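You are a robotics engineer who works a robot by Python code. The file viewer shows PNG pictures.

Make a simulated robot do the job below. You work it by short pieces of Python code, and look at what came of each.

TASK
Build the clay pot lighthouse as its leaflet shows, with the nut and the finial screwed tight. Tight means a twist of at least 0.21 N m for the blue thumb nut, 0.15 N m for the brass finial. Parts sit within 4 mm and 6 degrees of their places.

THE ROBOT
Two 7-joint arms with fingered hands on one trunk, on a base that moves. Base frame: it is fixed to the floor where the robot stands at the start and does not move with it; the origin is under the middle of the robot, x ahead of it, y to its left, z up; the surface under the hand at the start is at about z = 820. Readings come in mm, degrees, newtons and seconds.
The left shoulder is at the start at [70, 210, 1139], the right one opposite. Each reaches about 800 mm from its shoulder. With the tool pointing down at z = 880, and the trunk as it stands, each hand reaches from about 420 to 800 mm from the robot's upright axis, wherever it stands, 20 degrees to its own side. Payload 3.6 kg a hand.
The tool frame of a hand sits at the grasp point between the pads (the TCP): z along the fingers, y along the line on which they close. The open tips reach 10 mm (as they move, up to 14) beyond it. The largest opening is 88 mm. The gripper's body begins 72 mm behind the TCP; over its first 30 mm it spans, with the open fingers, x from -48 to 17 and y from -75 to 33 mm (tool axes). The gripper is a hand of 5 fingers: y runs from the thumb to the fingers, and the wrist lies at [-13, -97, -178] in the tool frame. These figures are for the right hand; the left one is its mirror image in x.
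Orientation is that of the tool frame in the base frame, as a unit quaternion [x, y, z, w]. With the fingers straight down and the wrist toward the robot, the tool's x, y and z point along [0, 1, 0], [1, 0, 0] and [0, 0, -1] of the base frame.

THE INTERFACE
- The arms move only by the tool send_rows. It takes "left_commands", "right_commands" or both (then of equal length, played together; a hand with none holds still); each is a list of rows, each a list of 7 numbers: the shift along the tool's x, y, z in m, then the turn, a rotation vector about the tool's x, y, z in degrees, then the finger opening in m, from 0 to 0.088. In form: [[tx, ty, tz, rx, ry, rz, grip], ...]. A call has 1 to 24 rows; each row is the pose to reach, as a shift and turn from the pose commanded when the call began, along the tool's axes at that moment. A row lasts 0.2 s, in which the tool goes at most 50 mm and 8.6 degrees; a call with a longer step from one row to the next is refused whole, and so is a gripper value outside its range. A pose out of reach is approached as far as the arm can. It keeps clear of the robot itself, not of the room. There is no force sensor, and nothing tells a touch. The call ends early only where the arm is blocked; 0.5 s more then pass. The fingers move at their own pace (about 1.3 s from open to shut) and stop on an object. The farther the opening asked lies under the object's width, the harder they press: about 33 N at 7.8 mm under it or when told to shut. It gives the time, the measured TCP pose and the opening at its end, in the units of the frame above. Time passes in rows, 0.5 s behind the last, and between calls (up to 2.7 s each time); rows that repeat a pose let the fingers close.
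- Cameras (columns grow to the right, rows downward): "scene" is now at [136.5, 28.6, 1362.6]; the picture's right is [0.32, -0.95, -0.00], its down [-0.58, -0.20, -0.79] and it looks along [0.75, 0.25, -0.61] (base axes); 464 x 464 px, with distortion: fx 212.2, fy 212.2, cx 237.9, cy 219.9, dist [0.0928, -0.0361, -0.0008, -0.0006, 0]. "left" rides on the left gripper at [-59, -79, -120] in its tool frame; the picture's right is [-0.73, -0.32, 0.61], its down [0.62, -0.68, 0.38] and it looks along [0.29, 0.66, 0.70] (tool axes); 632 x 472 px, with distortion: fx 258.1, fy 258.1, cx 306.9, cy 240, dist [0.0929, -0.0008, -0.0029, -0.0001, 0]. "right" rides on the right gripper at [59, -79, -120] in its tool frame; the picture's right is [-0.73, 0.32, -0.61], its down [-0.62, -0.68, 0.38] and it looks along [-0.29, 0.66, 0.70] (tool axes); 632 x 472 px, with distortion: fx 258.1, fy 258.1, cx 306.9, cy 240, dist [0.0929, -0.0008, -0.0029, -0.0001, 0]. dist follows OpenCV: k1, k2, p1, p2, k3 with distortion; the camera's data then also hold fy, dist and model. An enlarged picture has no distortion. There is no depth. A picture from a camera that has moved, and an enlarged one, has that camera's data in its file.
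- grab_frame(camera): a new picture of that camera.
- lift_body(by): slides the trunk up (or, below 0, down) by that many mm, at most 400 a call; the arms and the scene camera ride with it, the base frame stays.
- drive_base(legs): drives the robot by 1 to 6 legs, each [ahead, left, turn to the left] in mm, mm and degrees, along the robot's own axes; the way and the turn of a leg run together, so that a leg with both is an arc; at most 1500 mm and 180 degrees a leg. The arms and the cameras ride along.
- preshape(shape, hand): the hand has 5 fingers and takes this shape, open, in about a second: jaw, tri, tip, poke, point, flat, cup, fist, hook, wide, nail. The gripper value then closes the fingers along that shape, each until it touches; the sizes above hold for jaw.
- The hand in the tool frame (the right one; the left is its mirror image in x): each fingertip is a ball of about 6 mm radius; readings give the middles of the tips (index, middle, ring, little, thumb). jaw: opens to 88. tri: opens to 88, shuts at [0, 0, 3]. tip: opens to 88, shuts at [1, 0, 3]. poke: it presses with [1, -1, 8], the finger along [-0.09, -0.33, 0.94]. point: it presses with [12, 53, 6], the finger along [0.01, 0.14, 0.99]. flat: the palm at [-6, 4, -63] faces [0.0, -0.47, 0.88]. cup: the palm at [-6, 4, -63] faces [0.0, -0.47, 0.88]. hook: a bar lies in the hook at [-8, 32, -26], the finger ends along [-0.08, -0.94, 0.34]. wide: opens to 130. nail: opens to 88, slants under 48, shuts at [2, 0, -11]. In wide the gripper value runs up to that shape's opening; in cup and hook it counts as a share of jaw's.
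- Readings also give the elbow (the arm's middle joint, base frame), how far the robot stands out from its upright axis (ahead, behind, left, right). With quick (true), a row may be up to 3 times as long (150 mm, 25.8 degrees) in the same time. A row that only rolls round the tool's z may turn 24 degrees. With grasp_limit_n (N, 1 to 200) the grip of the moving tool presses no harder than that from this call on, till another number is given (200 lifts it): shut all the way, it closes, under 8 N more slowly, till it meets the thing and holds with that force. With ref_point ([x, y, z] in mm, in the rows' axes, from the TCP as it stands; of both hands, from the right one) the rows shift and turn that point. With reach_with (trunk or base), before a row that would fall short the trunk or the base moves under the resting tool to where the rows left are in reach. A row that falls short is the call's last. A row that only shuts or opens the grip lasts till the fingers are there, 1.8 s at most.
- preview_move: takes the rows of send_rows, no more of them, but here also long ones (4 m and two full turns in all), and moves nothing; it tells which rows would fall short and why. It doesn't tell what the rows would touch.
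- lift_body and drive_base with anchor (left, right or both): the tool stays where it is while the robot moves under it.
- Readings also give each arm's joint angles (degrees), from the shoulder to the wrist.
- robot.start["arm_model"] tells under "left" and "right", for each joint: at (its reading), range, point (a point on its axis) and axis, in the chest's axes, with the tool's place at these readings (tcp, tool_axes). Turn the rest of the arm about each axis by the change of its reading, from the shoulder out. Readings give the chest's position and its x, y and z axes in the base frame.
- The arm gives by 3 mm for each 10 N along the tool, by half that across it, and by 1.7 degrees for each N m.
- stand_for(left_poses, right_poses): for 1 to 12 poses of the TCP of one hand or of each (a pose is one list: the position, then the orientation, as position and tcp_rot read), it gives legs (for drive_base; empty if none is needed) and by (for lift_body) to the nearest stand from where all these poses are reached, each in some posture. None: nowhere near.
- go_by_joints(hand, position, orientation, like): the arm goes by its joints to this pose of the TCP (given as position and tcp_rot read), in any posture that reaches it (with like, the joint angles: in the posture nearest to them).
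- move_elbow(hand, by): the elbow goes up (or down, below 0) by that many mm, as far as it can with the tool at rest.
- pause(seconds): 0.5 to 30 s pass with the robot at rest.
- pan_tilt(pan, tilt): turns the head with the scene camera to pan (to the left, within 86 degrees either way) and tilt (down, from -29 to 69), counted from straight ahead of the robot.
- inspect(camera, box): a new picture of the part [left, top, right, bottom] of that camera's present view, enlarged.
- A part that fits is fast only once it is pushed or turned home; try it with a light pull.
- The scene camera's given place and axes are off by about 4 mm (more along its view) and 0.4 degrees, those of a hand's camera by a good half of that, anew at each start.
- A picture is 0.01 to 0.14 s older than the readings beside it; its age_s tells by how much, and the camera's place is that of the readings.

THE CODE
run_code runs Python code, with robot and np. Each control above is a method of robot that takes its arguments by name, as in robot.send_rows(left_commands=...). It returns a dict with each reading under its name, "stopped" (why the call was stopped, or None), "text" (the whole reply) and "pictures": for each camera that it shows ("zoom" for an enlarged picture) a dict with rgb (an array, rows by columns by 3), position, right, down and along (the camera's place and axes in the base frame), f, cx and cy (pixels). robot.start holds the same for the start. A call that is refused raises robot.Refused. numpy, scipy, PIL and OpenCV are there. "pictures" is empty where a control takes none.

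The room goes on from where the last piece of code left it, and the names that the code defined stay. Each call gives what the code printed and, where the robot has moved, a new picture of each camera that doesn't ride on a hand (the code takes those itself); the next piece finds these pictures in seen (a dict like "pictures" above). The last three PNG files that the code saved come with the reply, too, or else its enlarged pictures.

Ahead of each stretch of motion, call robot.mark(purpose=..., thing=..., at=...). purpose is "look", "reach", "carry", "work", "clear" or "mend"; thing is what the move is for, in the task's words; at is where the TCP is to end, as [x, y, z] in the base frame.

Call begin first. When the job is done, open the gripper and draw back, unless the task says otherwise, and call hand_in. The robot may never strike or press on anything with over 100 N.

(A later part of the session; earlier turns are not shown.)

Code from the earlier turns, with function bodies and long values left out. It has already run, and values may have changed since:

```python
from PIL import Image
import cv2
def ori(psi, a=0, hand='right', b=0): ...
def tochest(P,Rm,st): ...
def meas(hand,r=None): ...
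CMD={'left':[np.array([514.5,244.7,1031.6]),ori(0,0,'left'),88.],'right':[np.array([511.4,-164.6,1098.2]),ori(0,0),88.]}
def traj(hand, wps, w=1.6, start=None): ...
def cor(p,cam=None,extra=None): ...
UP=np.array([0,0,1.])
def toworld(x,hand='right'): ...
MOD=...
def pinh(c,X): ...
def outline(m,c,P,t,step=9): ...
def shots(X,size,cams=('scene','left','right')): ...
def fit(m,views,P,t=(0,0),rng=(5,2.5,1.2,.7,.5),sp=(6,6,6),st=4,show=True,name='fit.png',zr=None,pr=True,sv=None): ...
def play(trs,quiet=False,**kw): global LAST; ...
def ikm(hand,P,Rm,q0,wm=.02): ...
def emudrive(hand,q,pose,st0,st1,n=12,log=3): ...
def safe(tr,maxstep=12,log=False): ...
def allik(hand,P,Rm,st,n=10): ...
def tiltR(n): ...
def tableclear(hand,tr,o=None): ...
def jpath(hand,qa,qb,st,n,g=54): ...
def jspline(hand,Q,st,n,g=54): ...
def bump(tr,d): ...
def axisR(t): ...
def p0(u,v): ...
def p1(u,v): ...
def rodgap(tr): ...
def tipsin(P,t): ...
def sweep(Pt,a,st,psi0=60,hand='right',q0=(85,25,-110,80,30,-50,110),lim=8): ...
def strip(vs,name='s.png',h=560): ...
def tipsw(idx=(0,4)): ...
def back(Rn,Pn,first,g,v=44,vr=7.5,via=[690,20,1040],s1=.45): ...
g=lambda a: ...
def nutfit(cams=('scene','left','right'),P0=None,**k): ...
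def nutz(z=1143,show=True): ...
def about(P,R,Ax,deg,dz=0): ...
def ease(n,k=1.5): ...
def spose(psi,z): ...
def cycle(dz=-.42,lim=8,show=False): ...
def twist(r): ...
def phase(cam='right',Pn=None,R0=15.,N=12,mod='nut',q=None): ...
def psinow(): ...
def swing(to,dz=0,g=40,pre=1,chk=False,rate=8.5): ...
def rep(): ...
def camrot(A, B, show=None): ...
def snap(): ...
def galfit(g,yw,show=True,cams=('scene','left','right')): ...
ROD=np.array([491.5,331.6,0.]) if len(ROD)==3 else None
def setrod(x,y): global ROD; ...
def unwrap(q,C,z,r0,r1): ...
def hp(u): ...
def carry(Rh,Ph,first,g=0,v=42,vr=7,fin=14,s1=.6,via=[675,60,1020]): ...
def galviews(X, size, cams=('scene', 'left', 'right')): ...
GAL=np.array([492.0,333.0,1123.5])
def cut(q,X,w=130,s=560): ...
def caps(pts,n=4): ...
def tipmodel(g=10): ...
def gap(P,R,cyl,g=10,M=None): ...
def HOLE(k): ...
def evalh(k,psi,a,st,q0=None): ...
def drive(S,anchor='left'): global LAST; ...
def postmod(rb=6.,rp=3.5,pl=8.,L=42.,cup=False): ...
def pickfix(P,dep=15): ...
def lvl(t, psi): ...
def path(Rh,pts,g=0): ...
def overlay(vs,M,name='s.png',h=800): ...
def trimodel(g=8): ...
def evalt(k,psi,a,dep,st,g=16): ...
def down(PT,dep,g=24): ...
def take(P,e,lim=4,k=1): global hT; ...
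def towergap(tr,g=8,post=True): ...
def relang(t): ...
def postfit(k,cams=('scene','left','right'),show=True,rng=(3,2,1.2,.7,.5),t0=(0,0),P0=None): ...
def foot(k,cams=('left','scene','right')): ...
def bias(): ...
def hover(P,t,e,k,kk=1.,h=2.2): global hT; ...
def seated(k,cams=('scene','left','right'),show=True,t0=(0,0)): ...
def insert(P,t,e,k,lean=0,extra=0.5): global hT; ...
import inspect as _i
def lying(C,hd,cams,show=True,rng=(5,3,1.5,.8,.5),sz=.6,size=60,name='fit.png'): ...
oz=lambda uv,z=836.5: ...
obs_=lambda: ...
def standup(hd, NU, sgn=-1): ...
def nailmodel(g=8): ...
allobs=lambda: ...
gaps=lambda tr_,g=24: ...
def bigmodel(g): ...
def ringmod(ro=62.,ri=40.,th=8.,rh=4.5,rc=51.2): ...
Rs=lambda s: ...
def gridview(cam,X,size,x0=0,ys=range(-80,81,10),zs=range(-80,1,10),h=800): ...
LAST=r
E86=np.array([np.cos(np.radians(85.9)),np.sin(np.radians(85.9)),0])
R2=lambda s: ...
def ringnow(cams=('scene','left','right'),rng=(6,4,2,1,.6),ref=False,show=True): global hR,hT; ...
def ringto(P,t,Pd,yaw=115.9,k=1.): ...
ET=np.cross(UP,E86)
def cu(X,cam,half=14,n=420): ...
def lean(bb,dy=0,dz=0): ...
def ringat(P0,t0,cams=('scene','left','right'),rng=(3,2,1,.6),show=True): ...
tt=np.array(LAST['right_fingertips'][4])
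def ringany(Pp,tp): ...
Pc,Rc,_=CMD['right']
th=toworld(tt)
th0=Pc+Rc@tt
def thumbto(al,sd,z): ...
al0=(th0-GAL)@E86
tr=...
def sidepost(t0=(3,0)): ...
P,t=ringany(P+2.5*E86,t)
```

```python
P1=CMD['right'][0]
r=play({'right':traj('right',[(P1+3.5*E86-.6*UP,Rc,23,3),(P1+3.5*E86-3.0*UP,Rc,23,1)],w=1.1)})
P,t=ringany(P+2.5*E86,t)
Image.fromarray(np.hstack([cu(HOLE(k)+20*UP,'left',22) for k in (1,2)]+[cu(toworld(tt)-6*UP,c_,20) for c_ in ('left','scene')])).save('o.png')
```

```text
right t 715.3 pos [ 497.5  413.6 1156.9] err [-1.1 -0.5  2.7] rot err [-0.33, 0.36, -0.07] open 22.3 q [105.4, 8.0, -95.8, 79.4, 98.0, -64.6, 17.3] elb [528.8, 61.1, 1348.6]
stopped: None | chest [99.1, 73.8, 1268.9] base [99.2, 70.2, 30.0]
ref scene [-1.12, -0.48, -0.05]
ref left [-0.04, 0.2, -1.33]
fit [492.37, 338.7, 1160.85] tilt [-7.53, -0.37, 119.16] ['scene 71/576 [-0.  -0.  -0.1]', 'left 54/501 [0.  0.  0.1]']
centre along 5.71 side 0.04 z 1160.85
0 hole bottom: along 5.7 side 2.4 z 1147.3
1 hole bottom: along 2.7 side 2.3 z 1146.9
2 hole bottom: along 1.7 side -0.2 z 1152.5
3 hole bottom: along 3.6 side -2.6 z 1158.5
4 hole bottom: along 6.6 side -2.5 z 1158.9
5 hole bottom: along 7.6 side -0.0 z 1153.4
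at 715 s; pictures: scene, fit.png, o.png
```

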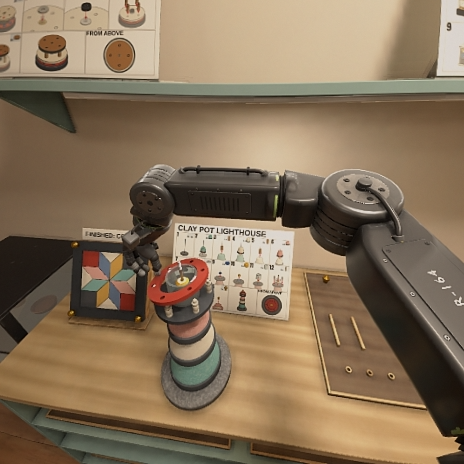

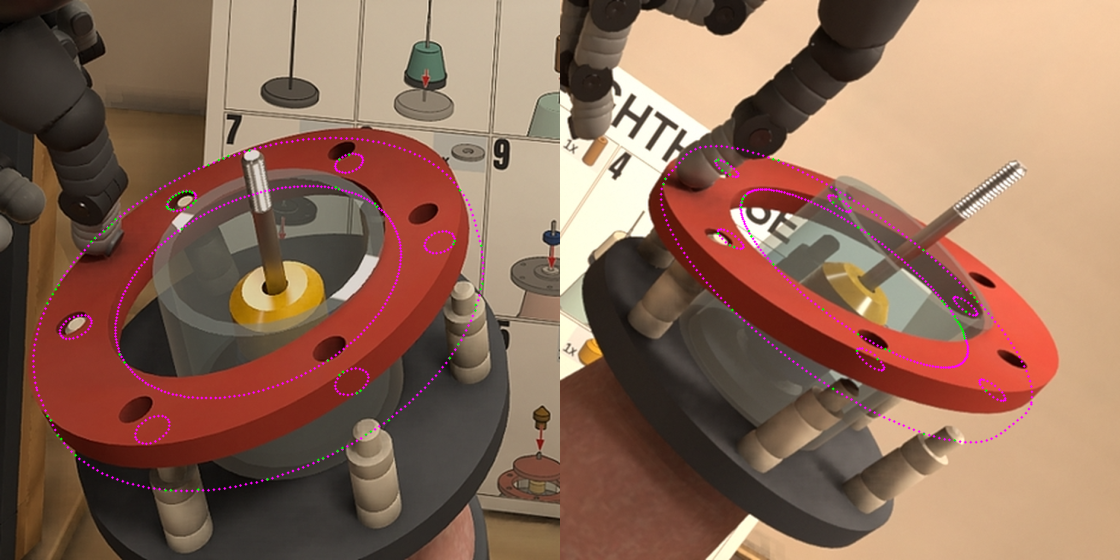

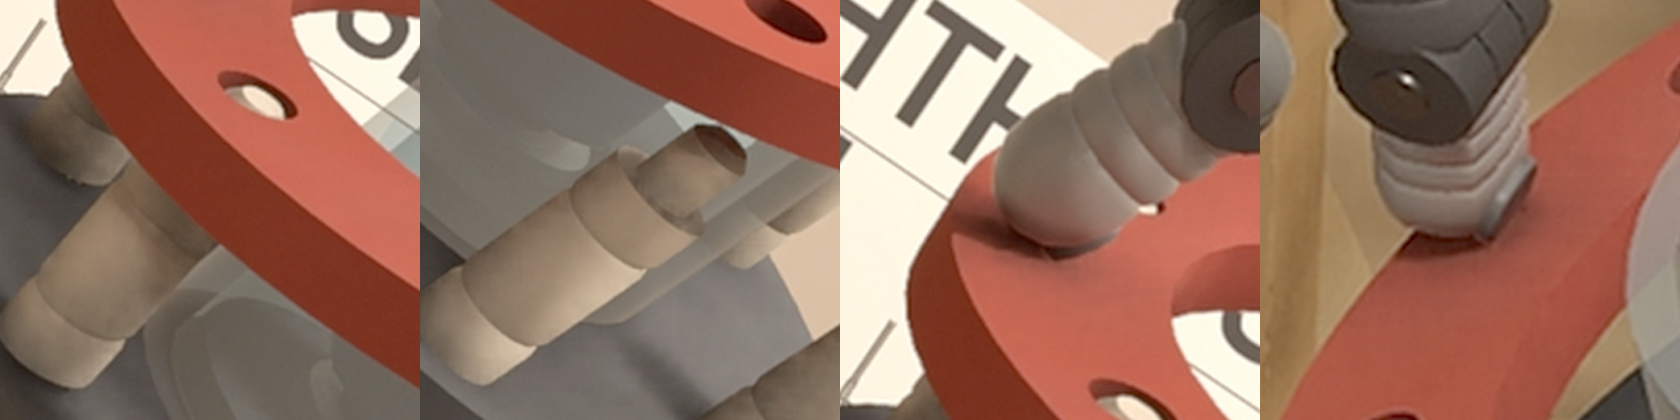

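```python
def holes(P_,t_):
    print('centre along %.2f side %.2f z %.2f'%((P_-GAL)@E86,(P_-GAL)@ET,P_[2]))
    for k in range(6):
        hb=P_+axisR(t_)@np.array([51.2*np.cos((k-1)*np.pi/3),51.2*np.sin((k-1)*np.pi/3),-8]); d=hb-HOLE(k); print(k,'hole bottom: along %.1f side %.1f z %.1f'%(d@E86,d@ET,hb[2]))
vs=galviews(np.r_[GAL[:2],1160],150,('scene','left'))
P,t=fit('ring',vs,np.r_[GAL[:2],1168]+8*E86,(-18,1.2,117),rng=(6,4,3,2,1,.6),st=(4,4,3),sv=[[.3]*3]*2); holes(P,t)
v2=galviews(HOLE(1)+14*UP,40,('left',)); Pq,tq=fit('postlow',v2,HOLE(1)+33.6*UP+4*E86,(-7,0),rng=(3,2,1,.6),st=4,sp=(3,3,.5),sv=[[.2]*3],show=False,zr=(-34,-12)); print((Pq-HOLE(1))@E86)
th=toworld(LAST['right_fingertips'][4]); print('thumb',(th-GAL)@E86,(th-GAL)@ET,th[2])
```

```text
ref scene [-1.12, -0.48, -0.05]
ref left [-0.21, 0.35, -2.6]
fit [492.76, 341.87, 1165.73] tilt [-15.07, 0.94, 118.26] ['scene 378/568 [-0.2 -0.1  0.1]', 'left 333/504 [ 0.2  0.1 -0.1]']
centre along 8.90 side -0.12 z 1165.73
0 hole bottom: along 6.3 side 1.7 z 1146.2
1 hole bottom: along 4.2 side 1.6 z 1146.7
2 hole bottom: along 4.8 side -0.2 z 1158.4
3 hole bottom: along 7.4 side -2.0 z 1169.8
4 hole bottom: along 9.4 side -1.9 z 1169.3
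5 hole bottom: along 8.9 side -0.1 z 1157.6
ref left [-0.22, 0.32, -1.72]
fit [468.62, 384.62, 1152.96] tilt [-8.53, 1.15] ['left 39/52 [-0.  0. -0.]']
5.47583543611418
thumb 62.55945553309794 1.0794534035101615 1157.5030494800342
at 715 s; pictures: fit.png
```

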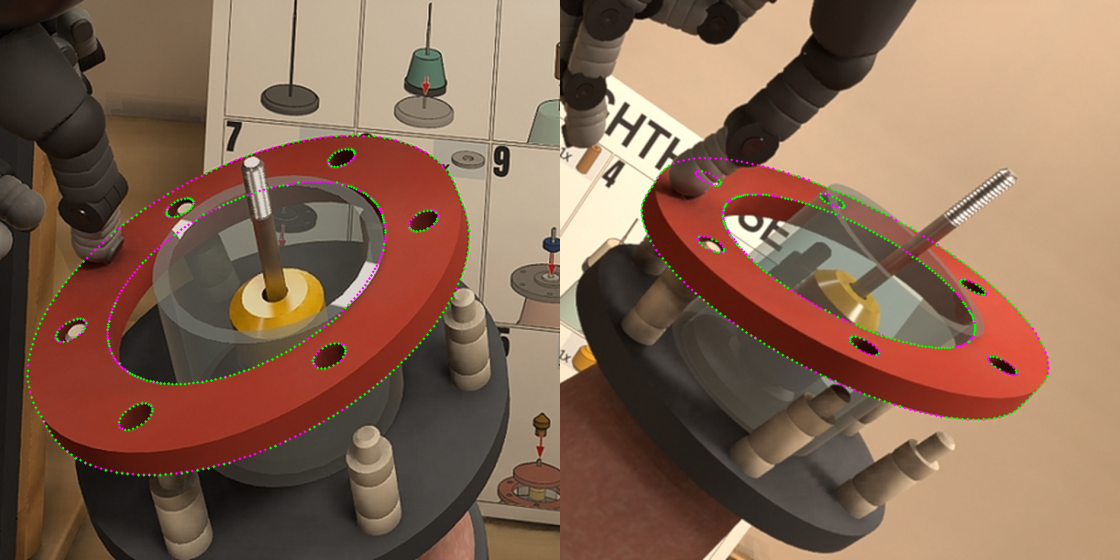

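```python
P1=CMD['right'][0]
r=play({'right':traj('right',[(P1-5.4*E86-2.0*ET+.3*UP,Rc,23,1.2)],w=1.1)})
import io,contextlib,re
def ringsearch(cands):
    vs=galviews(np.r_[GAL[:2],1158],150,('scene','left')); res=[]
    for al,tx in cands:
        f=io.StringIO(); z=1153.5+(-tx)*.83
        with contextlib.redirect_stdout(f): P_,t_=fit('ring',vs,np.r_[GAL[:2],z]+al*E86,(tx,-tx*.07,116.5),rng=(5,3,2,1,.6),st=(4,4,3),sv=[[.3]*3]*2,show=False)
        res.append((sum(map(int,re.findall(r' (\d+)/',f.getvalue()))),P_,t_))
    _,P_,t_=max(res,key=lambda x:x[0]); P_,t_=fit('ring',vs,P_,t_,rng=(2,1,.6),st=(4,4,3),sv=[[.3]*3]*2); holes(P_,t_); return P_,t_
P,t=ringsearch([(4,-15),(2.5,-12),(2,-9),(1,-4),(0,0)]); sidepost((1,0))
```

```text
right t 717.1 pos [ 498.3  408.  1158.4] err [-1.9 -0.6  3.9] rot err [-0.33, 0.46, -0.2] open 23.0 q [105.5, 9.1, -95.7, 80.5, 97.9, -64.7, 17.4] elb [531.3, 54.1, 1346.3]
stopped: None | chest [98.7, 74.0, 1268.8] base [99.1, 70.2, 30.0]
ref scene [-1.03, -0.22, -0.15]
ref left [0.11, 0.55, 0.18]
fit [493.21, 335.96, 1159.34] tilt [-8.88, 0.5, 118.41] ['scene 449/573 [0.1 0.  1.1]', 'left 310/496 [-0.1 -0.  -1.1]']
centre along 3.04 side -0.99 z 1159.34
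0 hole bottom: along 2.3 side 0.9 z 1144.5
1 hole bottom: along 0.1 side 0.9 z 1144.7
2 hole bottom: along -0.4 side -1.1 z 1151.7
3 hole bottom: along 1.3 side -3.0 z 1158.4
4 hole bottom: along 3.5 side -2.9 z 1158.2
5 hole bottom: along 4.0 side -1.0 z 1151.2
ref scene [-1.03, -0.22, -0.15]
ref left [0.13, 0.54, 0.36]
fit [440.99, 336.26, 1153.03] tilt [-0.16, -0.11] ['scene 28/35 [0. 0. 0.]', 'left 48/62 [-0. -0. -0.]']
post 2 top off -0.3974699820172262 -0.08678722854157299
at 717 s; pictures: scene, fit.png
```

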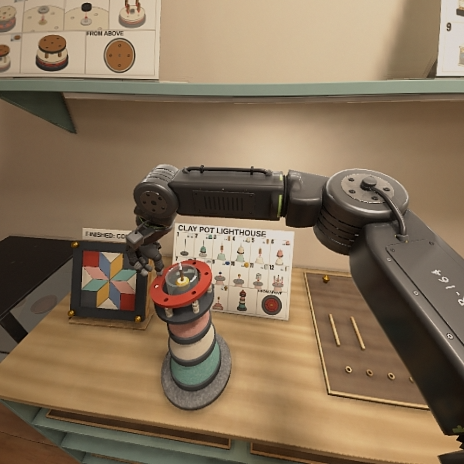

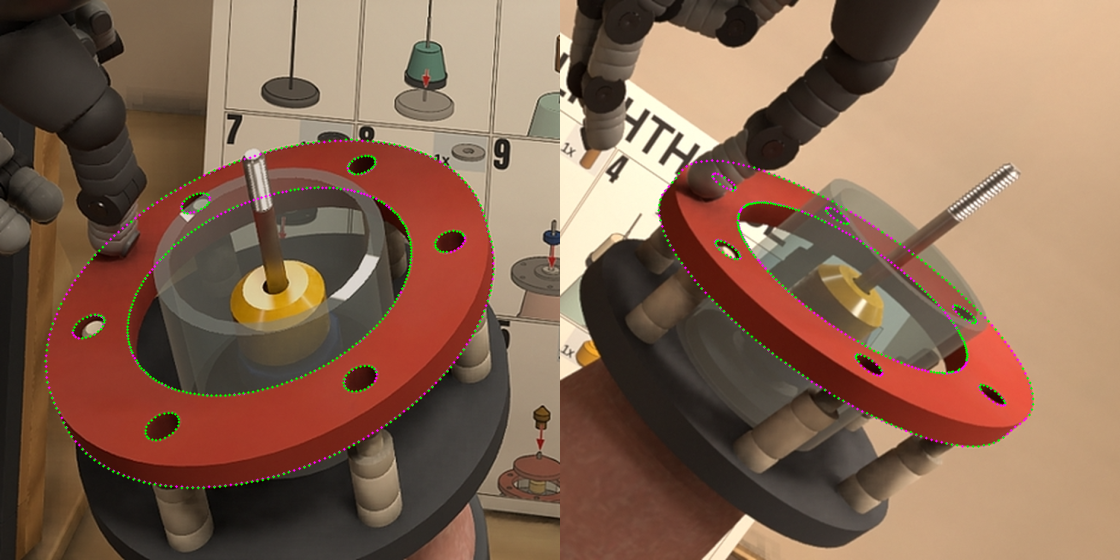

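```python
P1=CMD['right'][0]
r=play({'right':traj('right',[(P1+[0,0,6],Rc,23,2),(P1+[0,0,14],Rc,23,5)],w=1.1)})
P,t=ringsearch([(4,-9),(2,-9),(1,-4),(0,0)]); sidepost((1,0))
g_,tg=galfit(GAL,56,show=False,cams=('scene','left'))
Image.fromarray(np.vstack([np.hstack([cu(HOLE(k)+22*UP,'left',22) for k in (1,2,3,5)]),np.hstack([cu(HOLE(k)+28*UP,'scene',18) for k in (1,2,3,4)])])).save('o.png')
```

```text
right t 718.7 pos [ 500.3  408.1 1169.1] err [ 0.1 -0.5  0.6] rot err [-0.11, 0.31, -0.41] open 23.2 q [106.2, 9.2, -94.9, 80.5, 98.4, -65.6, 17.3] elb [528.9, 52.2, 1353.6]
stopped: None | chest [98.5, 72.9, 1267.7] base [99.2, 70.2, 30.0]
ref scene [-1.12, -0.35, -0.06]
ref left [0.13, 0.34, 0.49]
fit [490.74, 333.79, 1156.13] tilt [-2.83, -4.12, 116.07] ['scene 463/585 [ 0.2 -0.1  1.3]', 'left 319/496 [-0.2  0.1 -1.3]']
centre along 0.70 side 1.32 z 1156.13
0 hole bottom: along 0.4 side 0.8 z 1148.1
1 hole bottom: along 0.2 side 0.7 z 1144.3
2 hole bottom: along 0.1 side 0.6 z 1144.3
3 hole bottom: along 0.3 side 0.6 z 1148.2
4 hole bottom: along 0.5 side 0.7 z 1152.1
5 hole bottom: along 0.6 side 0.9 z 1152.0
ref scene [-1.12, -0.35, -0.06]
ref left [0.1, 0.36, 0.56]
fit [440.4, 336.7, 1153.06] tilt [-0.86, -1.09] ['scene 16/36 [0. 0. 0.]', 'left 40/63 [-0. -0. -0.]']
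post 2 top off 0.001238470999554541 0.5347015029370717
fit [491.24, 333.25, 1122.34] tilt [-0.18, -0.15, 58.78] ['scene 160/355 [-0.3 -0.5  1. ]', 'left 112/305 [ 0.3  0.5 -1. ]']
at 719 s; pictures: scene, fit.png, o.png
```

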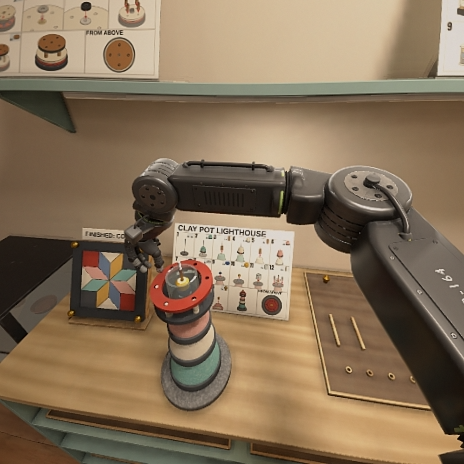

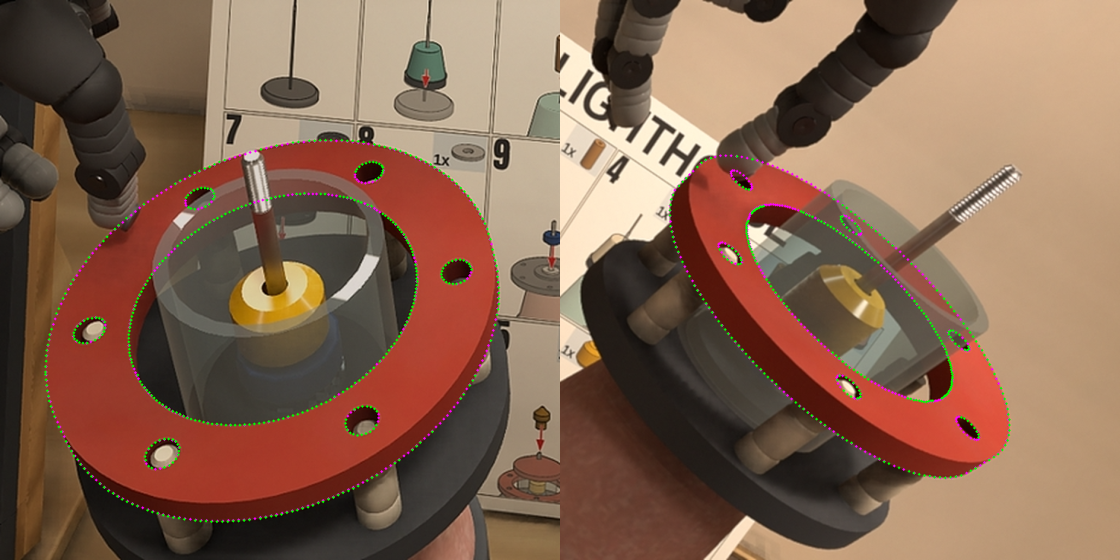

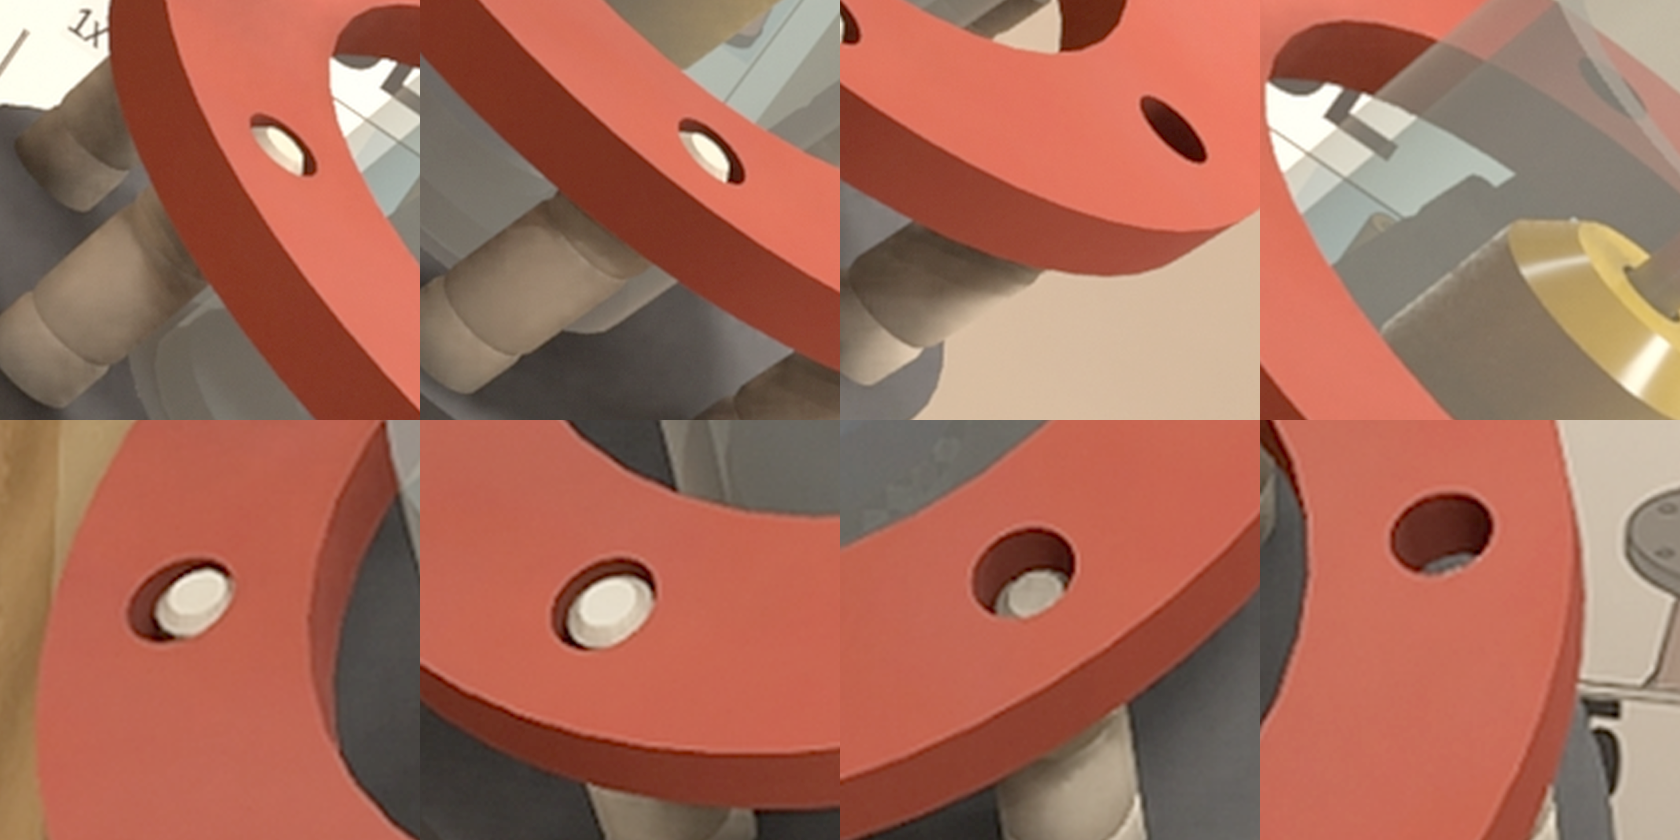

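```python
REF={'scene':np.array([-1.1,-.4,-.1]),'left':np.array([1.1,-.2,-2.6]),'right':np.zeros(3)}
MOD['galrim']=dict(pieces=[[(62,-4),(62,-14)]],circ=[])
def galviews(X,size,cams=('scene','left','right')):
    ref=shots(GAL,150,cams); vs=shots(X,size,cams); out=[]
    for q,rf in zip(vs,ref):
        Pg,_=fit('galrim',[rf],GAL+REF[q['cam']],(0,0),rng=(2,1.2,.7,.5) if q['cam']!='right' else (3,2,1,.5),st=.05,sp=(1,1,1),sv=[[.01]*3],show=False,pr=False)
        e=Pg-GAL; print('ref',q['cam'],e.round(2).tolist()); q=dict(q); q['position']=np.array(q['position'])-e; out.append(q)
    return out
P,t=ringat(P+1.3*UP,t,('scene','left'),show=False); holes(P,t)
v5=galviews(HOLE(5)+20*UP,40,('left',)); ims=[]
for k,cam in ((5,'left'),(4,'left'),(4,'scene')):
    q=galviews(HOLE(k)+20*UP,40,(cam,))[0]; c=cor(q); im=(255*(q['rgb']/255.)**.6).astype(np.uint8); L,_=outline(MOD['postin'],c,HOLE(k)+33.6*UP,(0,0))
    for u in pinh(c,L+HOLE(k)+33.6*UP): cv2.circle(im,(int(u[0]),int(u[1])),2,(0,255,0),-1)
    ims.append(cut(dict(q,rgb=im),HOLE(k)+18*UP,24*c['f']/((HOLE(k)-c['position'])@c['along']),560))
Image.fromarray(np.hstack(ims)).save('o.png')
```

```text
ref scene [-1.13, -0.35, -0.05]
ref left [0.51, 0.25, -2.8]
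fit [490.66, 333.56, 1157.97] tilt [-2.93, -4.07, 116.05] ['scene 426/582 [-0.1 -0.1 -0. ]', 'left 348/496 [0.1 0.1 0. ]']
z 1157.97 along 0.46 side 1.38 yaw err 0.15
centre along 0.46 side 1.38 z 1157.97
0 hole bottom: along 0.2 side 0.9 z 1149.9
1 hole bottom: along -0.1 side 0.8 z 1146.1
2 hole bottom: along -0.1 side 0.6 z 1146.2
3 hole bottom: along 0.0 side 0.7 z 1150.1
4 hole bottom: along 0.3 side 0.8 z 1153.9
5 hole bottom: along 0.3 side 0.9 z 1153.8
ref left [0.53, 0.24, -2.8]
ref left [0.47, 0.26, -2.78]
ref left [0.46, 0.26, -2.77]
ref scene [-1.14, -0.36, -0.03]
at 719 s; pictures: o.png
```

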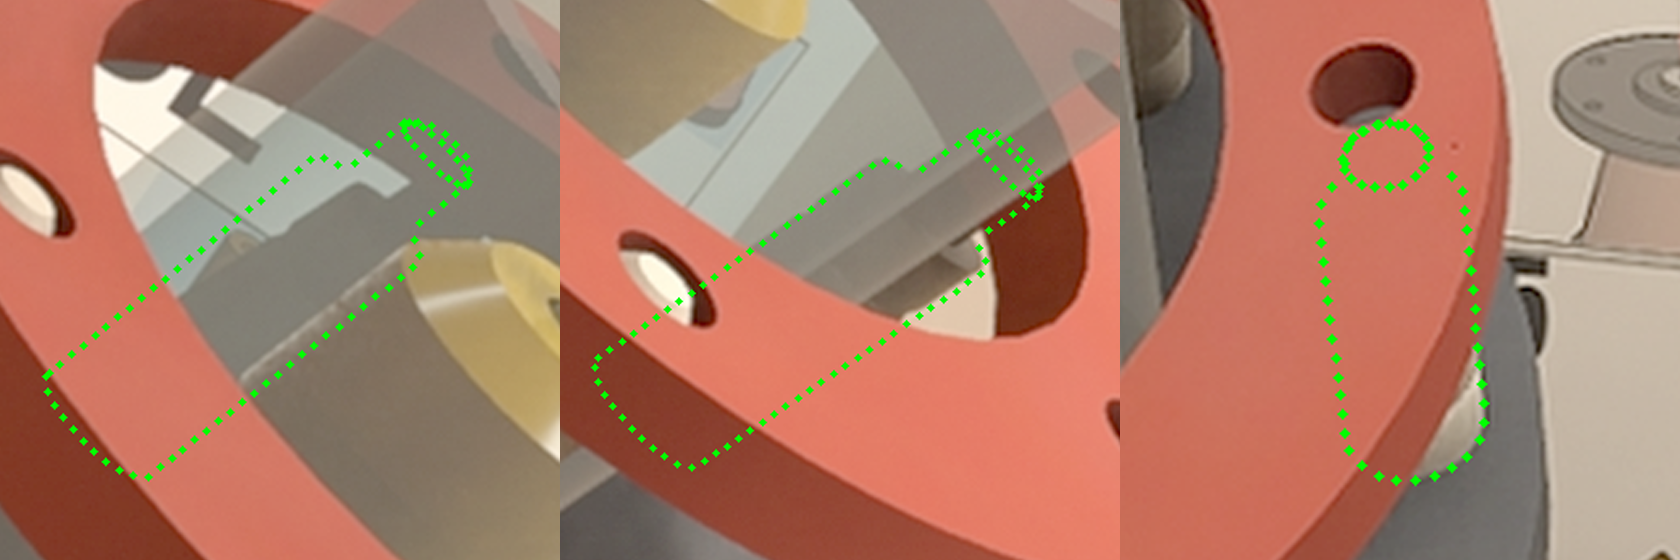

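```python
Pc,Rc,_=CMD['right']; th0=Pc+Rc@tt
e146=np.array([np.cos(np.radians(145.9)),np.sin(np.radians(145.9)),0])
X=np.r_[P[:2],0]+60.3*e146+4.2*E86+[.3,.2,0]
Pz=lambda z:Pc+(X+z*UP-th0)
robot.mark(purpose='mend',thing='red ring',at=Pz(1160).tolist())
tr=traj('right',[(Pz(1168),Rc,23,16),(Pz(1161.6),Rc,23,3)],w=1.2); safe(tr,10)
r=play({'right':tr})
P,t=ringat(P,t,('scene','left')); print(np.hypot(*t[:2]))
Xc=np.r_[P[:2],1154]+60*e146
Image.fromarray(np.hstack([cu(Xc,c_,18,520) for c_ in ('left','scene','right')])).save('o.png')
```

```text
emu step 3.1 err 0.0 end [109.  10. -96.  94.  95. -64.  31.]
8 rows; every row is in reach
right t 720.5 pos [ 442.   390.2 1160.6] err [-0.7  0.4  0.4] rot err [-0.11, 0.31, -0.41] open 23.3 q [109.1, 10.3, -96.2, 93.7, 95.5, -63.5, 30.3] elb [528.4, 46.4, 1363.9]
stopped: None | chest [98.9, 72.6, 1265.5] base [99.2, 70.2, 30.0]
ref scene [-1.31, -0.65, 0.11]
ref left [0.57, -0.71, -1.48]
fit [490.83, 333.68, 1157.84] tilt [-2.94, -4.11, 116.02] ['scene 423/583 [ 0.   0.1 -0.1]', 'left 293/496 [-0.  -0.1  0.1]']
z 1157.84 along 0.59 side 1.22 yaw err 0.12
5.052744629219435
at 720 s; pictures: scene, fit.png, o.png
```

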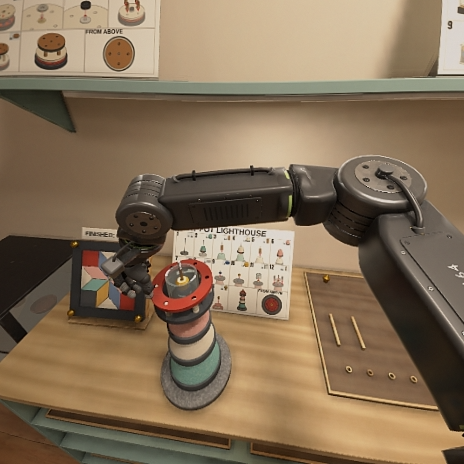

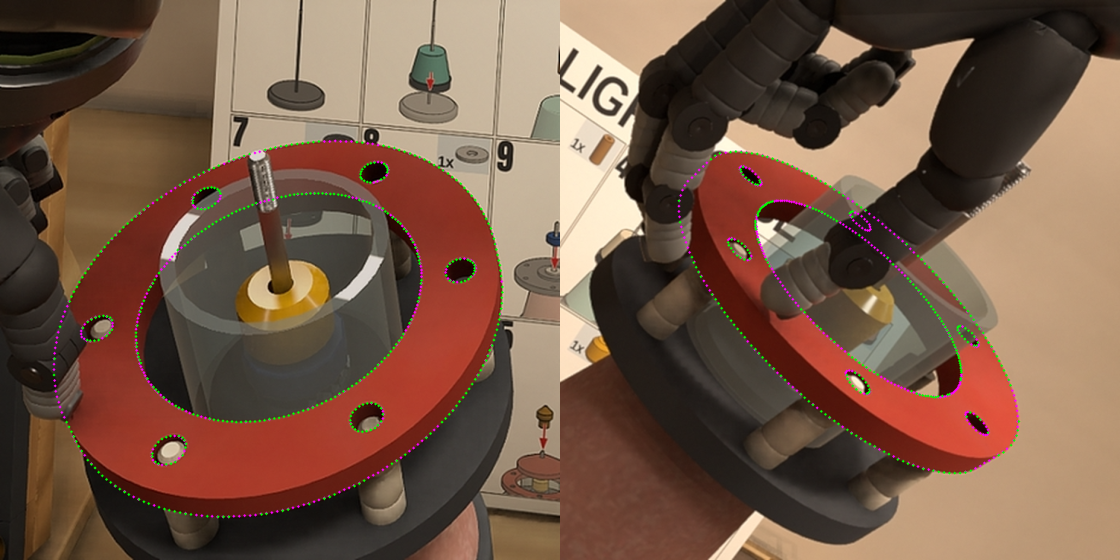

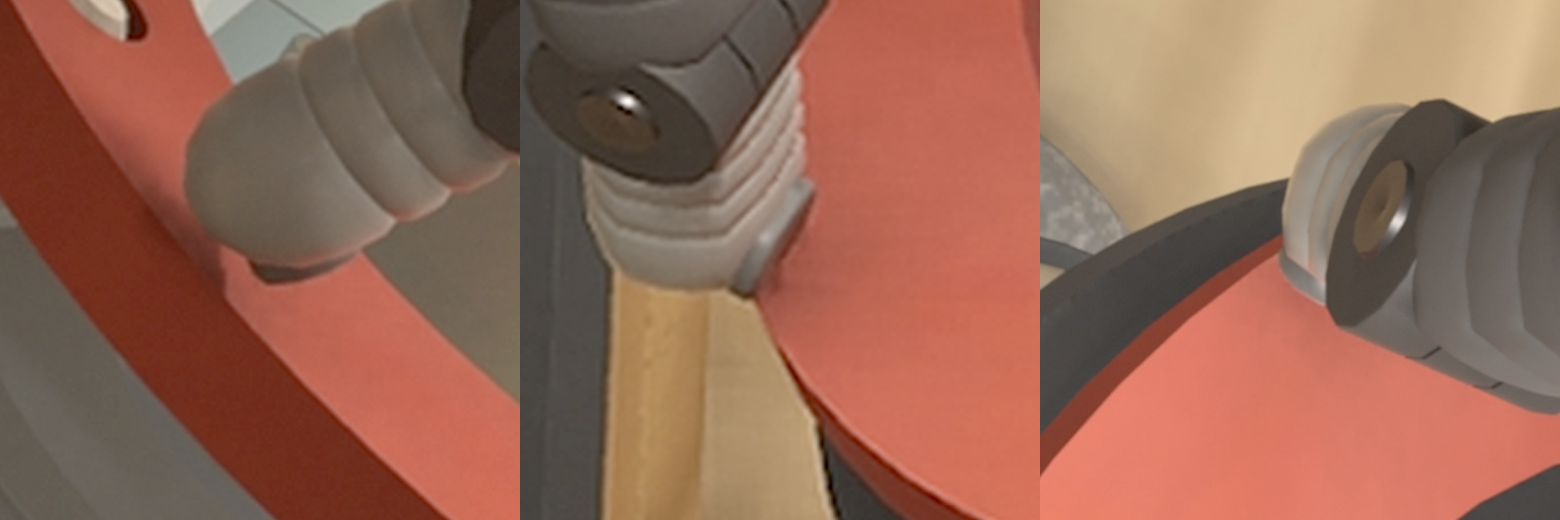

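```python
z=1161.6
for dz in (1.6,.6,.6,.6):
    z-=dz; r=play({'right':[(Pz(z),Rc,23)]},quiet=True)
    vs=galviews(P,150,('scene','left')); best=None
    for m in (1,1.5,2):
        f=io.StringIO()
        with contextlib.redirect_stdout(f): P_,t_=fit('ring',vs,np.r_[P[:2],1153.5+4.35*m],(-2.9*m,-4.1*m,116),rng=(4,2,1,.6),st=(4,4,3),sv=[[.3]*3]*2,show=False)
        n=sum(map(int,re.findall(r' (\d+)/',f.getvalue())))
        if best is None or n>best[0]: best=(n,P_,t_)
    n,P_,t_=best; print(z,n,P_,t_,np.hypot(*t_[:2]),'err',meas('right')[0]-CMD['right'][0])
    if np.hypot(*t_[:2])>5.8 or np.hypot(*t_[:2])<4 or n<500: break
P,t=fit('ring',vs,P_,t_,rng=(1,.6),st=(4,4,3),sv=[[.3]*3]*2); holes(P,t)
def postview(k,cam):
    q=galviews(HOLE(k)+20*UP,40,(cam,))[0]; c=cor(q); im=(255*(q['rgb']/255.)**.6).astype(np.uint8); L,_=outline(MOD['postin'],c,HOLE(k)+33.6*UP,(0,0))
    for u in pinh(c,L+HOLE(k)+33.6*UP): cv2.circle(im,(int(u[0]),int(u[1])),2,(0,255,0),-1)
    return cut(dict(q,rgb=im),HOLE(k)+18*UP,24*c['f']/((HOLE(k)-c['position'])@c['along']),520)
Image.fromarray(np.hstack([postview(5,'left'),postview(5,'scene'),cu(Xc,'left',18,520)])).save('o.png')
```

```text
ref scene [-1.36, -0.67, 0.2]
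ref left [0.59, -0.79, -1.57]
1160.0 718 [ 490.9  333.8 1157.9] [ -3.   -4.1 116.2] 5.113749121604578 err [-0.1 -0.1 -0.6]
ref scene [-1.38, -0.68, 0.13]
ref left [0.41, -0.63, -1.47]
1159.4 687 [ 490.2  334.  1157.9] [ -3.1  -4.1 115.6] 5.13555555692868 err [-0.3  0.   0.1]
ref scene [-1.38, -0.69, 0.13]
ref left [0.65, -0.71, -1.57]
1158.8000000000002 728 [ 489.9  334.8 1160.7] [ -4.9  -6.8 115.9] 8.433008433956813 err [-1.4 -0.1  0.5]
fit [489.95, 334.76, 1160.69] tilt [-4.93, -6.85, 115.85] ['scene 417/583 [ 0.   0.1 -0.1]', 'left 313/505 [-0.  -0.1  0.1]']
centre along 1.61 side 2.17 z 1160.69
0 hole bottom: along 1.0 side 1.1 z 1152.6
1 hole bottom: along 0.8 side 0.7 z 1146.2
2 hole bottom: along 0.8 side 0.8 z 1146.4
3 hole bottom: along 1.0 side 1.2 z 1153.0
4 hole bottom: along 1.2 side 1.6 z 1159.4
5 hole bottom: along 1.2 side 1.6 z 1159.2
ref left [0.4, -0.64, -1.47]
ref scene [-1.39, -0.69, 0.13]
at 722 s; pictures: scene, fit.png, o.png
```

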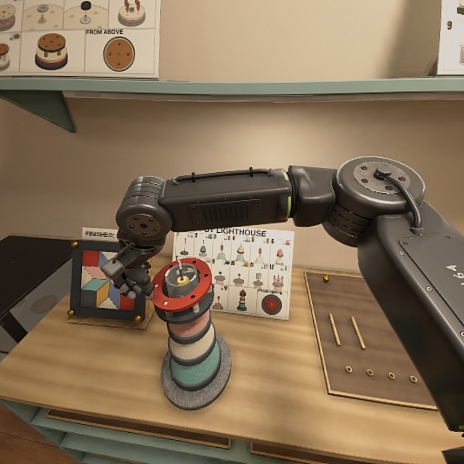

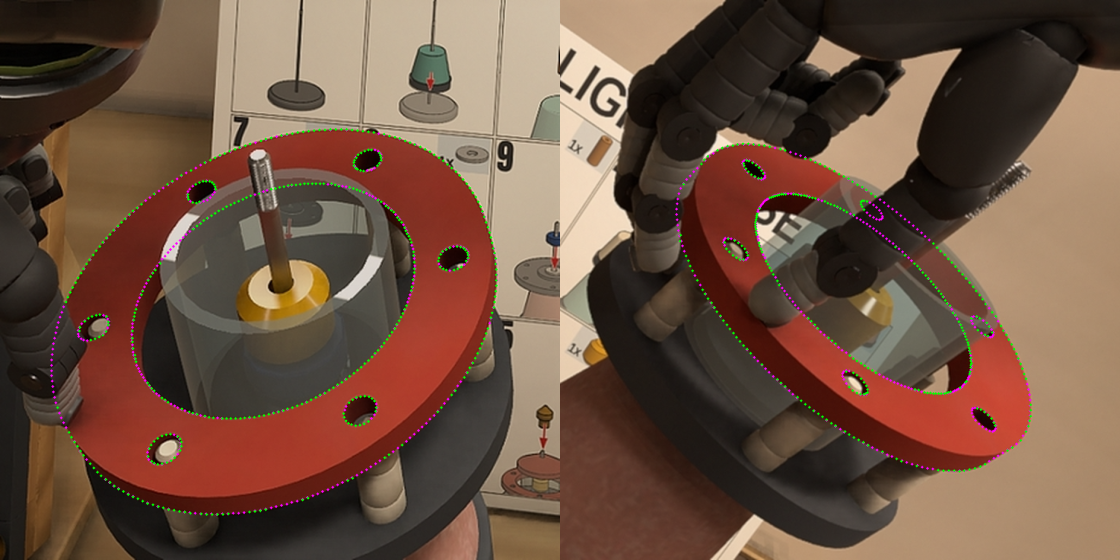

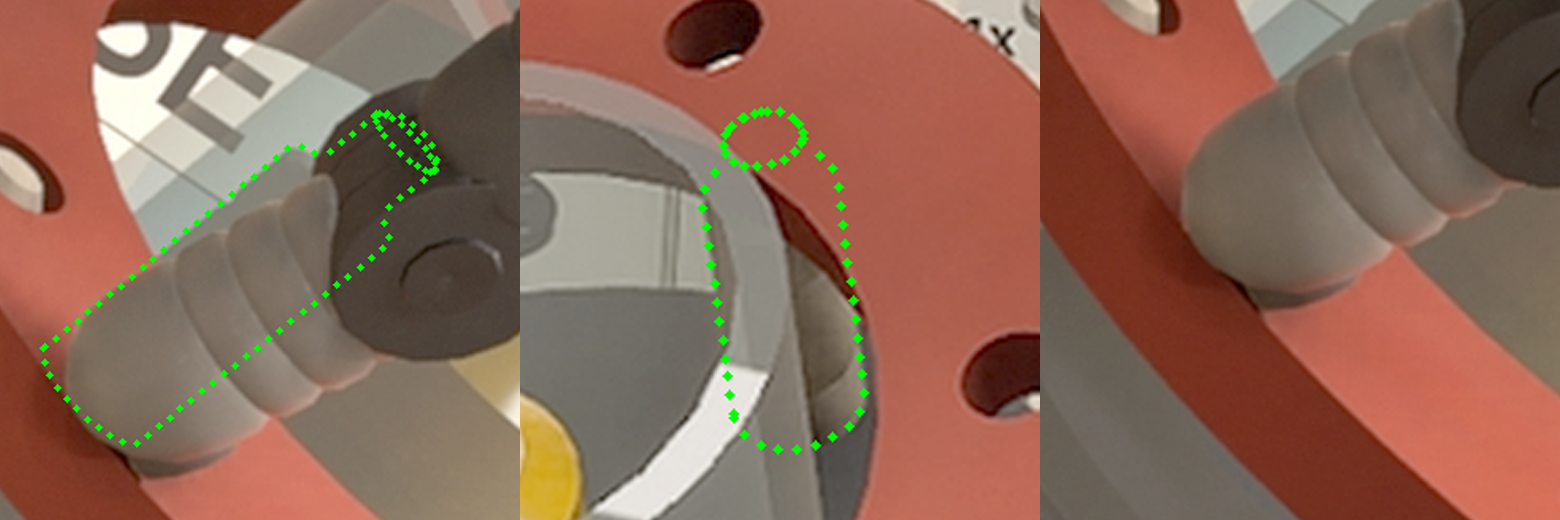

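```python
P1=CMD['right'][0]; inn=-(.55*E86+.6*ET)
robot.mark(purpose='work',thing='red ring',at=(P1+10*UP).tolist())
tr=[(P1+inn*min(1,(k+1)/2)+z_*UP,Rc,23) for k,z_ in enumerate((.2,.5,.9,1.4,2,3,5,9))]
r=play({'right':tr})
vs=galviews(P,150,('scene','left')); best=None
for m in (0,1):
    f=io.StringIO()
    with contextlib.redirect_stdout(f): P_,t_=fit('ring',vs,np.r_[GAL[:2],1153.5+4.35*m],(-2.9*m,-4.1*m,116),rng=(4,2,1,.6),st=(4,4,3),sv=[[.3]*3]*2,show=False)
    n=sum(map(int,re.findall(r' (\d+)/',f.getvalue())))
    if best is None or n>best[0]: best=(n,P_,t_)
P,t=fit('ring',vs,best[1],best[2],rng=(1,.6),st=(4,4,3),sv=[[.3]*3]*2); holes(P,t)
```

```text
right t 724.4 pos [ 442.7  389.  1166.7] err [-0.6 -0.2  0.3] rot err [-0.1, 0.44, -0.31] open 21.5 q [109.3, 10.5, -95.6, 93.4, 96.1, -64.2, 29.8] elb [526.0, 45.2, 1365.8]
stopped: None | chest [98.7, 72.5, 1265.5] base [99.2, 70.2, 30.0]
ref scene [-1.4, -0.63, 0.14]
ref left [0.62, -0.72, -1.58]
fit [491.99, 333.47, 1153.59] tilt [-0.09, 0.1, 116.15] ['scene 419/579 [-0.   0.1 -0. ]', 'left 282/487 [ 0.  -0.1  0. ]']
centre along 0.47 side 0.05 z 1153.59
0 hole bottom: along 0.6 side 0.3 z 1145.5
1 hole bottom: along 0.3 side 0.3 z 1145.6
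2 hole bottom: along 0.2 side 0.1 z 1145.7
3 hole bottom: along 0.3 side -0.1 z 1145.7
4 hole bottom: along 0.6 side -0.1 z 1145.6
5 hole bottom: along 0.7 side 0.1 z 1145.5
at 724 s; pictures: scene, fit.png
```

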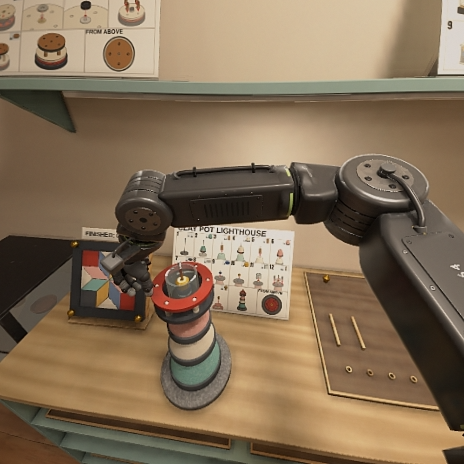

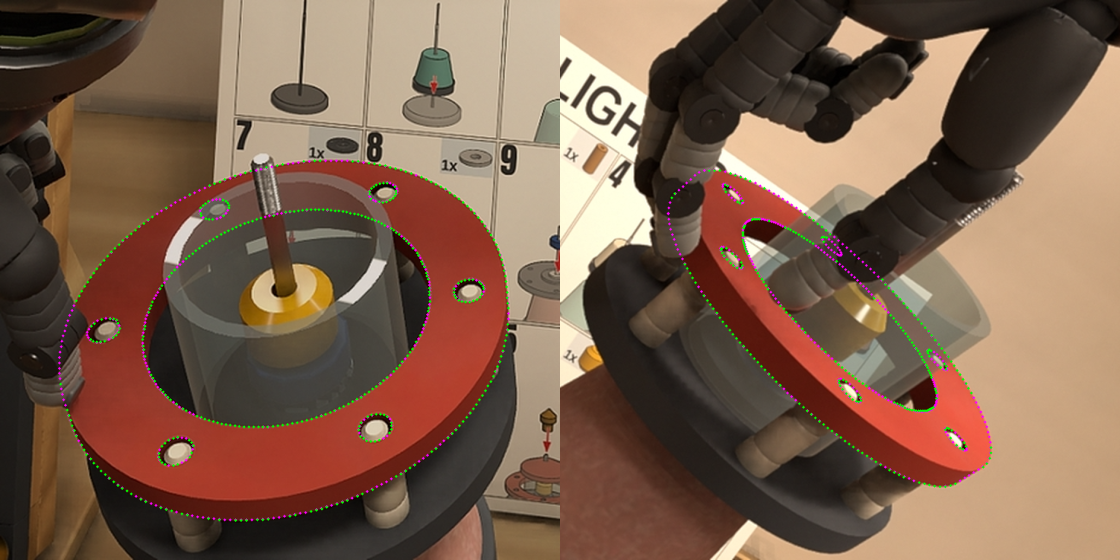

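```python
vs=galviews(np.r_[GAL[:2],1160],100,('scene','left')); GL,tg=fit('glass',vs,np.r_[GAL[:2],1177.6],(0,0),rng=(2.5,1.5,.8,.5),st=1,sv=[[.25]*3]*2,show=False); print(GL-GAL)
ROOF=np.array([911.5,-325.8,855.8]); FIN=np.array([920.3,-17.1,863.2])
strip(shots(ROOF-14*UP,60,('scene','left'))+shots(FIN-16*UP,40,('scene','left')),'s.png',480)
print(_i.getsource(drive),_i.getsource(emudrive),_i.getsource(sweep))
```

```text
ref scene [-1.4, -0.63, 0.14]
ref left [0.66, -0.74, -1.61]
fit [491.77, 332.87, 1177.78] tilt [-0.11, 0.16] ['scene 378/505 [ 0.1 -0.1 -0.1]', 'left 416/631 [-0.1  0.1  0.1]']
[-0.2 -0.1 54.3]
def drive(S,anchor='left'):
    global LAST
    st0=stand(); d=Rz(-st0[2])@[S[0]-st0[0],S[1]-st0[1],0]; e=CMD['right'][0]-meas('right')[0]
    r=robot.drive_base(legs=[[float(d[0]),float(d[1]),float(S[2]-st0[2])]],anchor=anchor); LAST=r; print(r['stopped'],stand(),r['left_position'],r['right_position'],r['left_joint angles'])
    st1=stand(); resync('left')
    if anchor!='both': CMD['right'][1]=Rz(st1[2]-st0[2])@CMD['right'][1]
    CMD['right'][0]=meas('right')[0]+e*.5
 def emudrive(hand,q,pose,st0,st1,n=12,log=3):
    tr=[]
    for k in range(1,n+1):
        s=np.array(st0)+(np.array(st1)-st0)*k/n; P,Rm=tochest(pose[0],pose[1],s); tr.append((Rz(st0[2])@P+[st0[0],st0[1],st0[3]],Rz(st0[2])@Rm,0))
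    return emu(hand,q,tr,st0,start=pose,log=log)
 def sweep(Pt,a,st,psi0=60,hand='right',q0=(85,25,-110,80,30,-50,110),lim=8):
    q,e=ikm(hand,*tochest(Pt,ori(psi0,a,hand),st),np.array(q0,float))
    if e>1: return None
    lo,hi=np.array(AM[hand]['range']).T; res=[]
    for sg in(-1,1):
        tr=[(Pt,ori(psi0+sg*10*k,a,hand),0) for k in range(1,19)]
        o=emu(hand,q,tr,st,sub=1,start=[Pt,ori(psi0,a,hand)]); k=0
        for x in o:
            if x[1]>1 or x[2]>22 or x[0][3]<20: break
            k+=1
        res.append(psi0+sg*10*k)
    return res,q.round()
at 724 s; pictures: s.png
```

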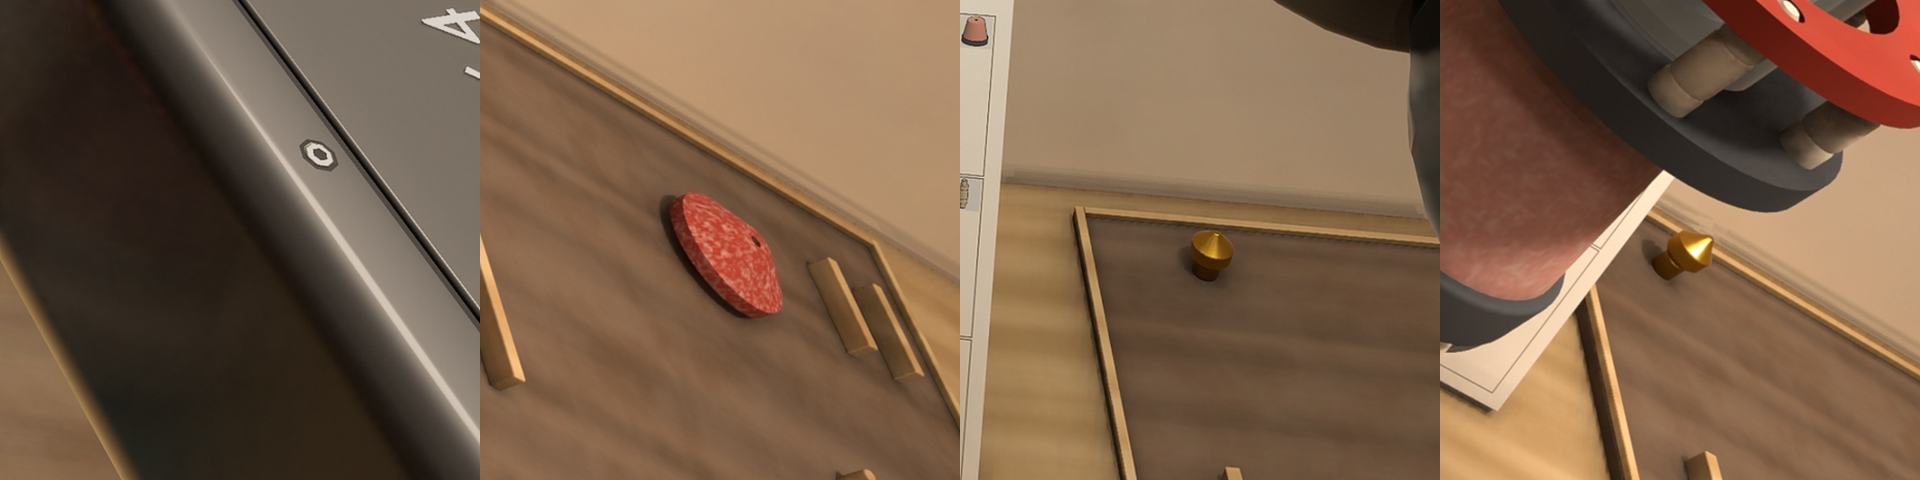

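```python
q0=np.array([40,60,-60,60,30,-30,50.])
def tst(st):
    out=[]
    for nm,P_,psi,b in [('roof',ROOF-19*UP,-15,0),('roof',ROOF-19*UP,0,-8),('fin',FIN-10*UP,10,0),('top',np.r_[ROD[:2],1225],60,0),('top',np.r_[ROD[:2],1250],60,0)]:
        best=min((ikm('right',*tochest(P_,ori(psi,0,b=b),st),np.array(q_,float)) for q_ in (q0,[90,25,-90,85,60,-60,50])),key=lambda x:round(x[1],1))
        out.append('%s %s e%.0f'%(nm,best[0].round().astype(int).tolist(),best[1]))
    print(st,'u',round(st[0]*np.cos(np.radians(11))+st[1]*np.sin(np.radians(11)))); print('   '+'\n   '.join(out))
for st in [(122,-34,30,1220),(135,-20,25,1200),(135,-20,20,1180),(138,-60,30,1180)]: tst(st)
print(LAST['text'][-900:])
```

```text
(122, -34, 30, 1220) u 113
   roof [47, 57, -51, 39, 55, -40, 34] e0
   roof [40, 62, -52, 46, 67, -25, 18] e0
   fin [62, 29, -59, 33, 46, -44, 29] e0
   top [125, 3, -100, 81, 98, -63, 51] e0
   top [129, 2, -102, 78, 103, -63, 47] e0
(135, -20, 25, 1200) u 129
   roof [50, 55, -53, 44, 52, -44, 34] e0
   roof [45, 60, -54, 50, 63, -29, 19] e0
   fin [64, 27, -61, 38, 45, -48, 30] e0
   top [128, -1, -98, 78, 102, -63, 48] e0
   top [130, -2, -98, 75, 106, -65, 45] e0
(135, -20, 20, 1180) u 129
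   roof [57, 47, -54, 40, 49, -47, 31] e0
   roof [51, 54, -54, 48, 60, -34, 16] e0
   fin [69, 16, -60, 26, 46, -47, 23] e0
   top [128, -8, -95, 70, 106, -65, 42] e0
   top [133, -9, -98, 65, 113, -65, 37] e0
(138, -60, 30, 1180) u 124
   roof [47, 65, -56, 59, 51, -48, 48] e0
   roof [41, 71, -57, 64, 55, -31, 39] e0
   fin [64, 33, -63, 48, 44, -53, 39] e0
   top [129, -4, -100, 69, 105, -66, 45] e0
   top [134, -6, -105, 64, 114, -65, 40] e0
ertips: [[-4.7, 49.0, 2.7], [9.4, 49.8, 2.8], [23.2, 49.7, 0.5], [36.4, 48.9, -15.9], [0.5, -49.6, 0.7]]
left_joint angles: [108.2, 133.8, -103.3, 132.0, 132.0, -59.9, 25.2]
left_elbow: [-222.0, 405.4, 1199.8]
right_position: [442.7, 389.0, 1166.7]
right_tcp_rot: [0.046, 0.994, -0.097, -0.003]
right_opening: 21.5
right_shape: tri
right_fingertips: [[8.4, 17.1, 3.0], [-7.0, 18.1, 4.1], [-20.6, -5.0, -47.1], [-31.1, -6.9, -51.7], [-0.7, -18.2, 3.2]]
right_joint angles: [109.3, 10.5, -95.6, 93.4, 96.1, -64.2, 29.8]
right_elbow: [526.0, 45.2, 1365.8]
right joints allow a turn about the tool's z of: [70.0, -60.0]
trunk travel left (down, up): [-803.0, 137.0]
robot x, y, heading: [99.2, 70.2, 30.0]
stands out: [519.0, 267.0, 548.0, 291.0]
chest position: [98.7, 72.5, 1265.5]
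chest axes: [[0.8669, 0.4984, -0.0014], [-0.4984, 0.8669, -0.0016], [0.0004, 0.0021, 1.0]]
head pan, tilt: [-11.9, 31.9]
at 724 s; pictures: none, as the robot has not moved
```

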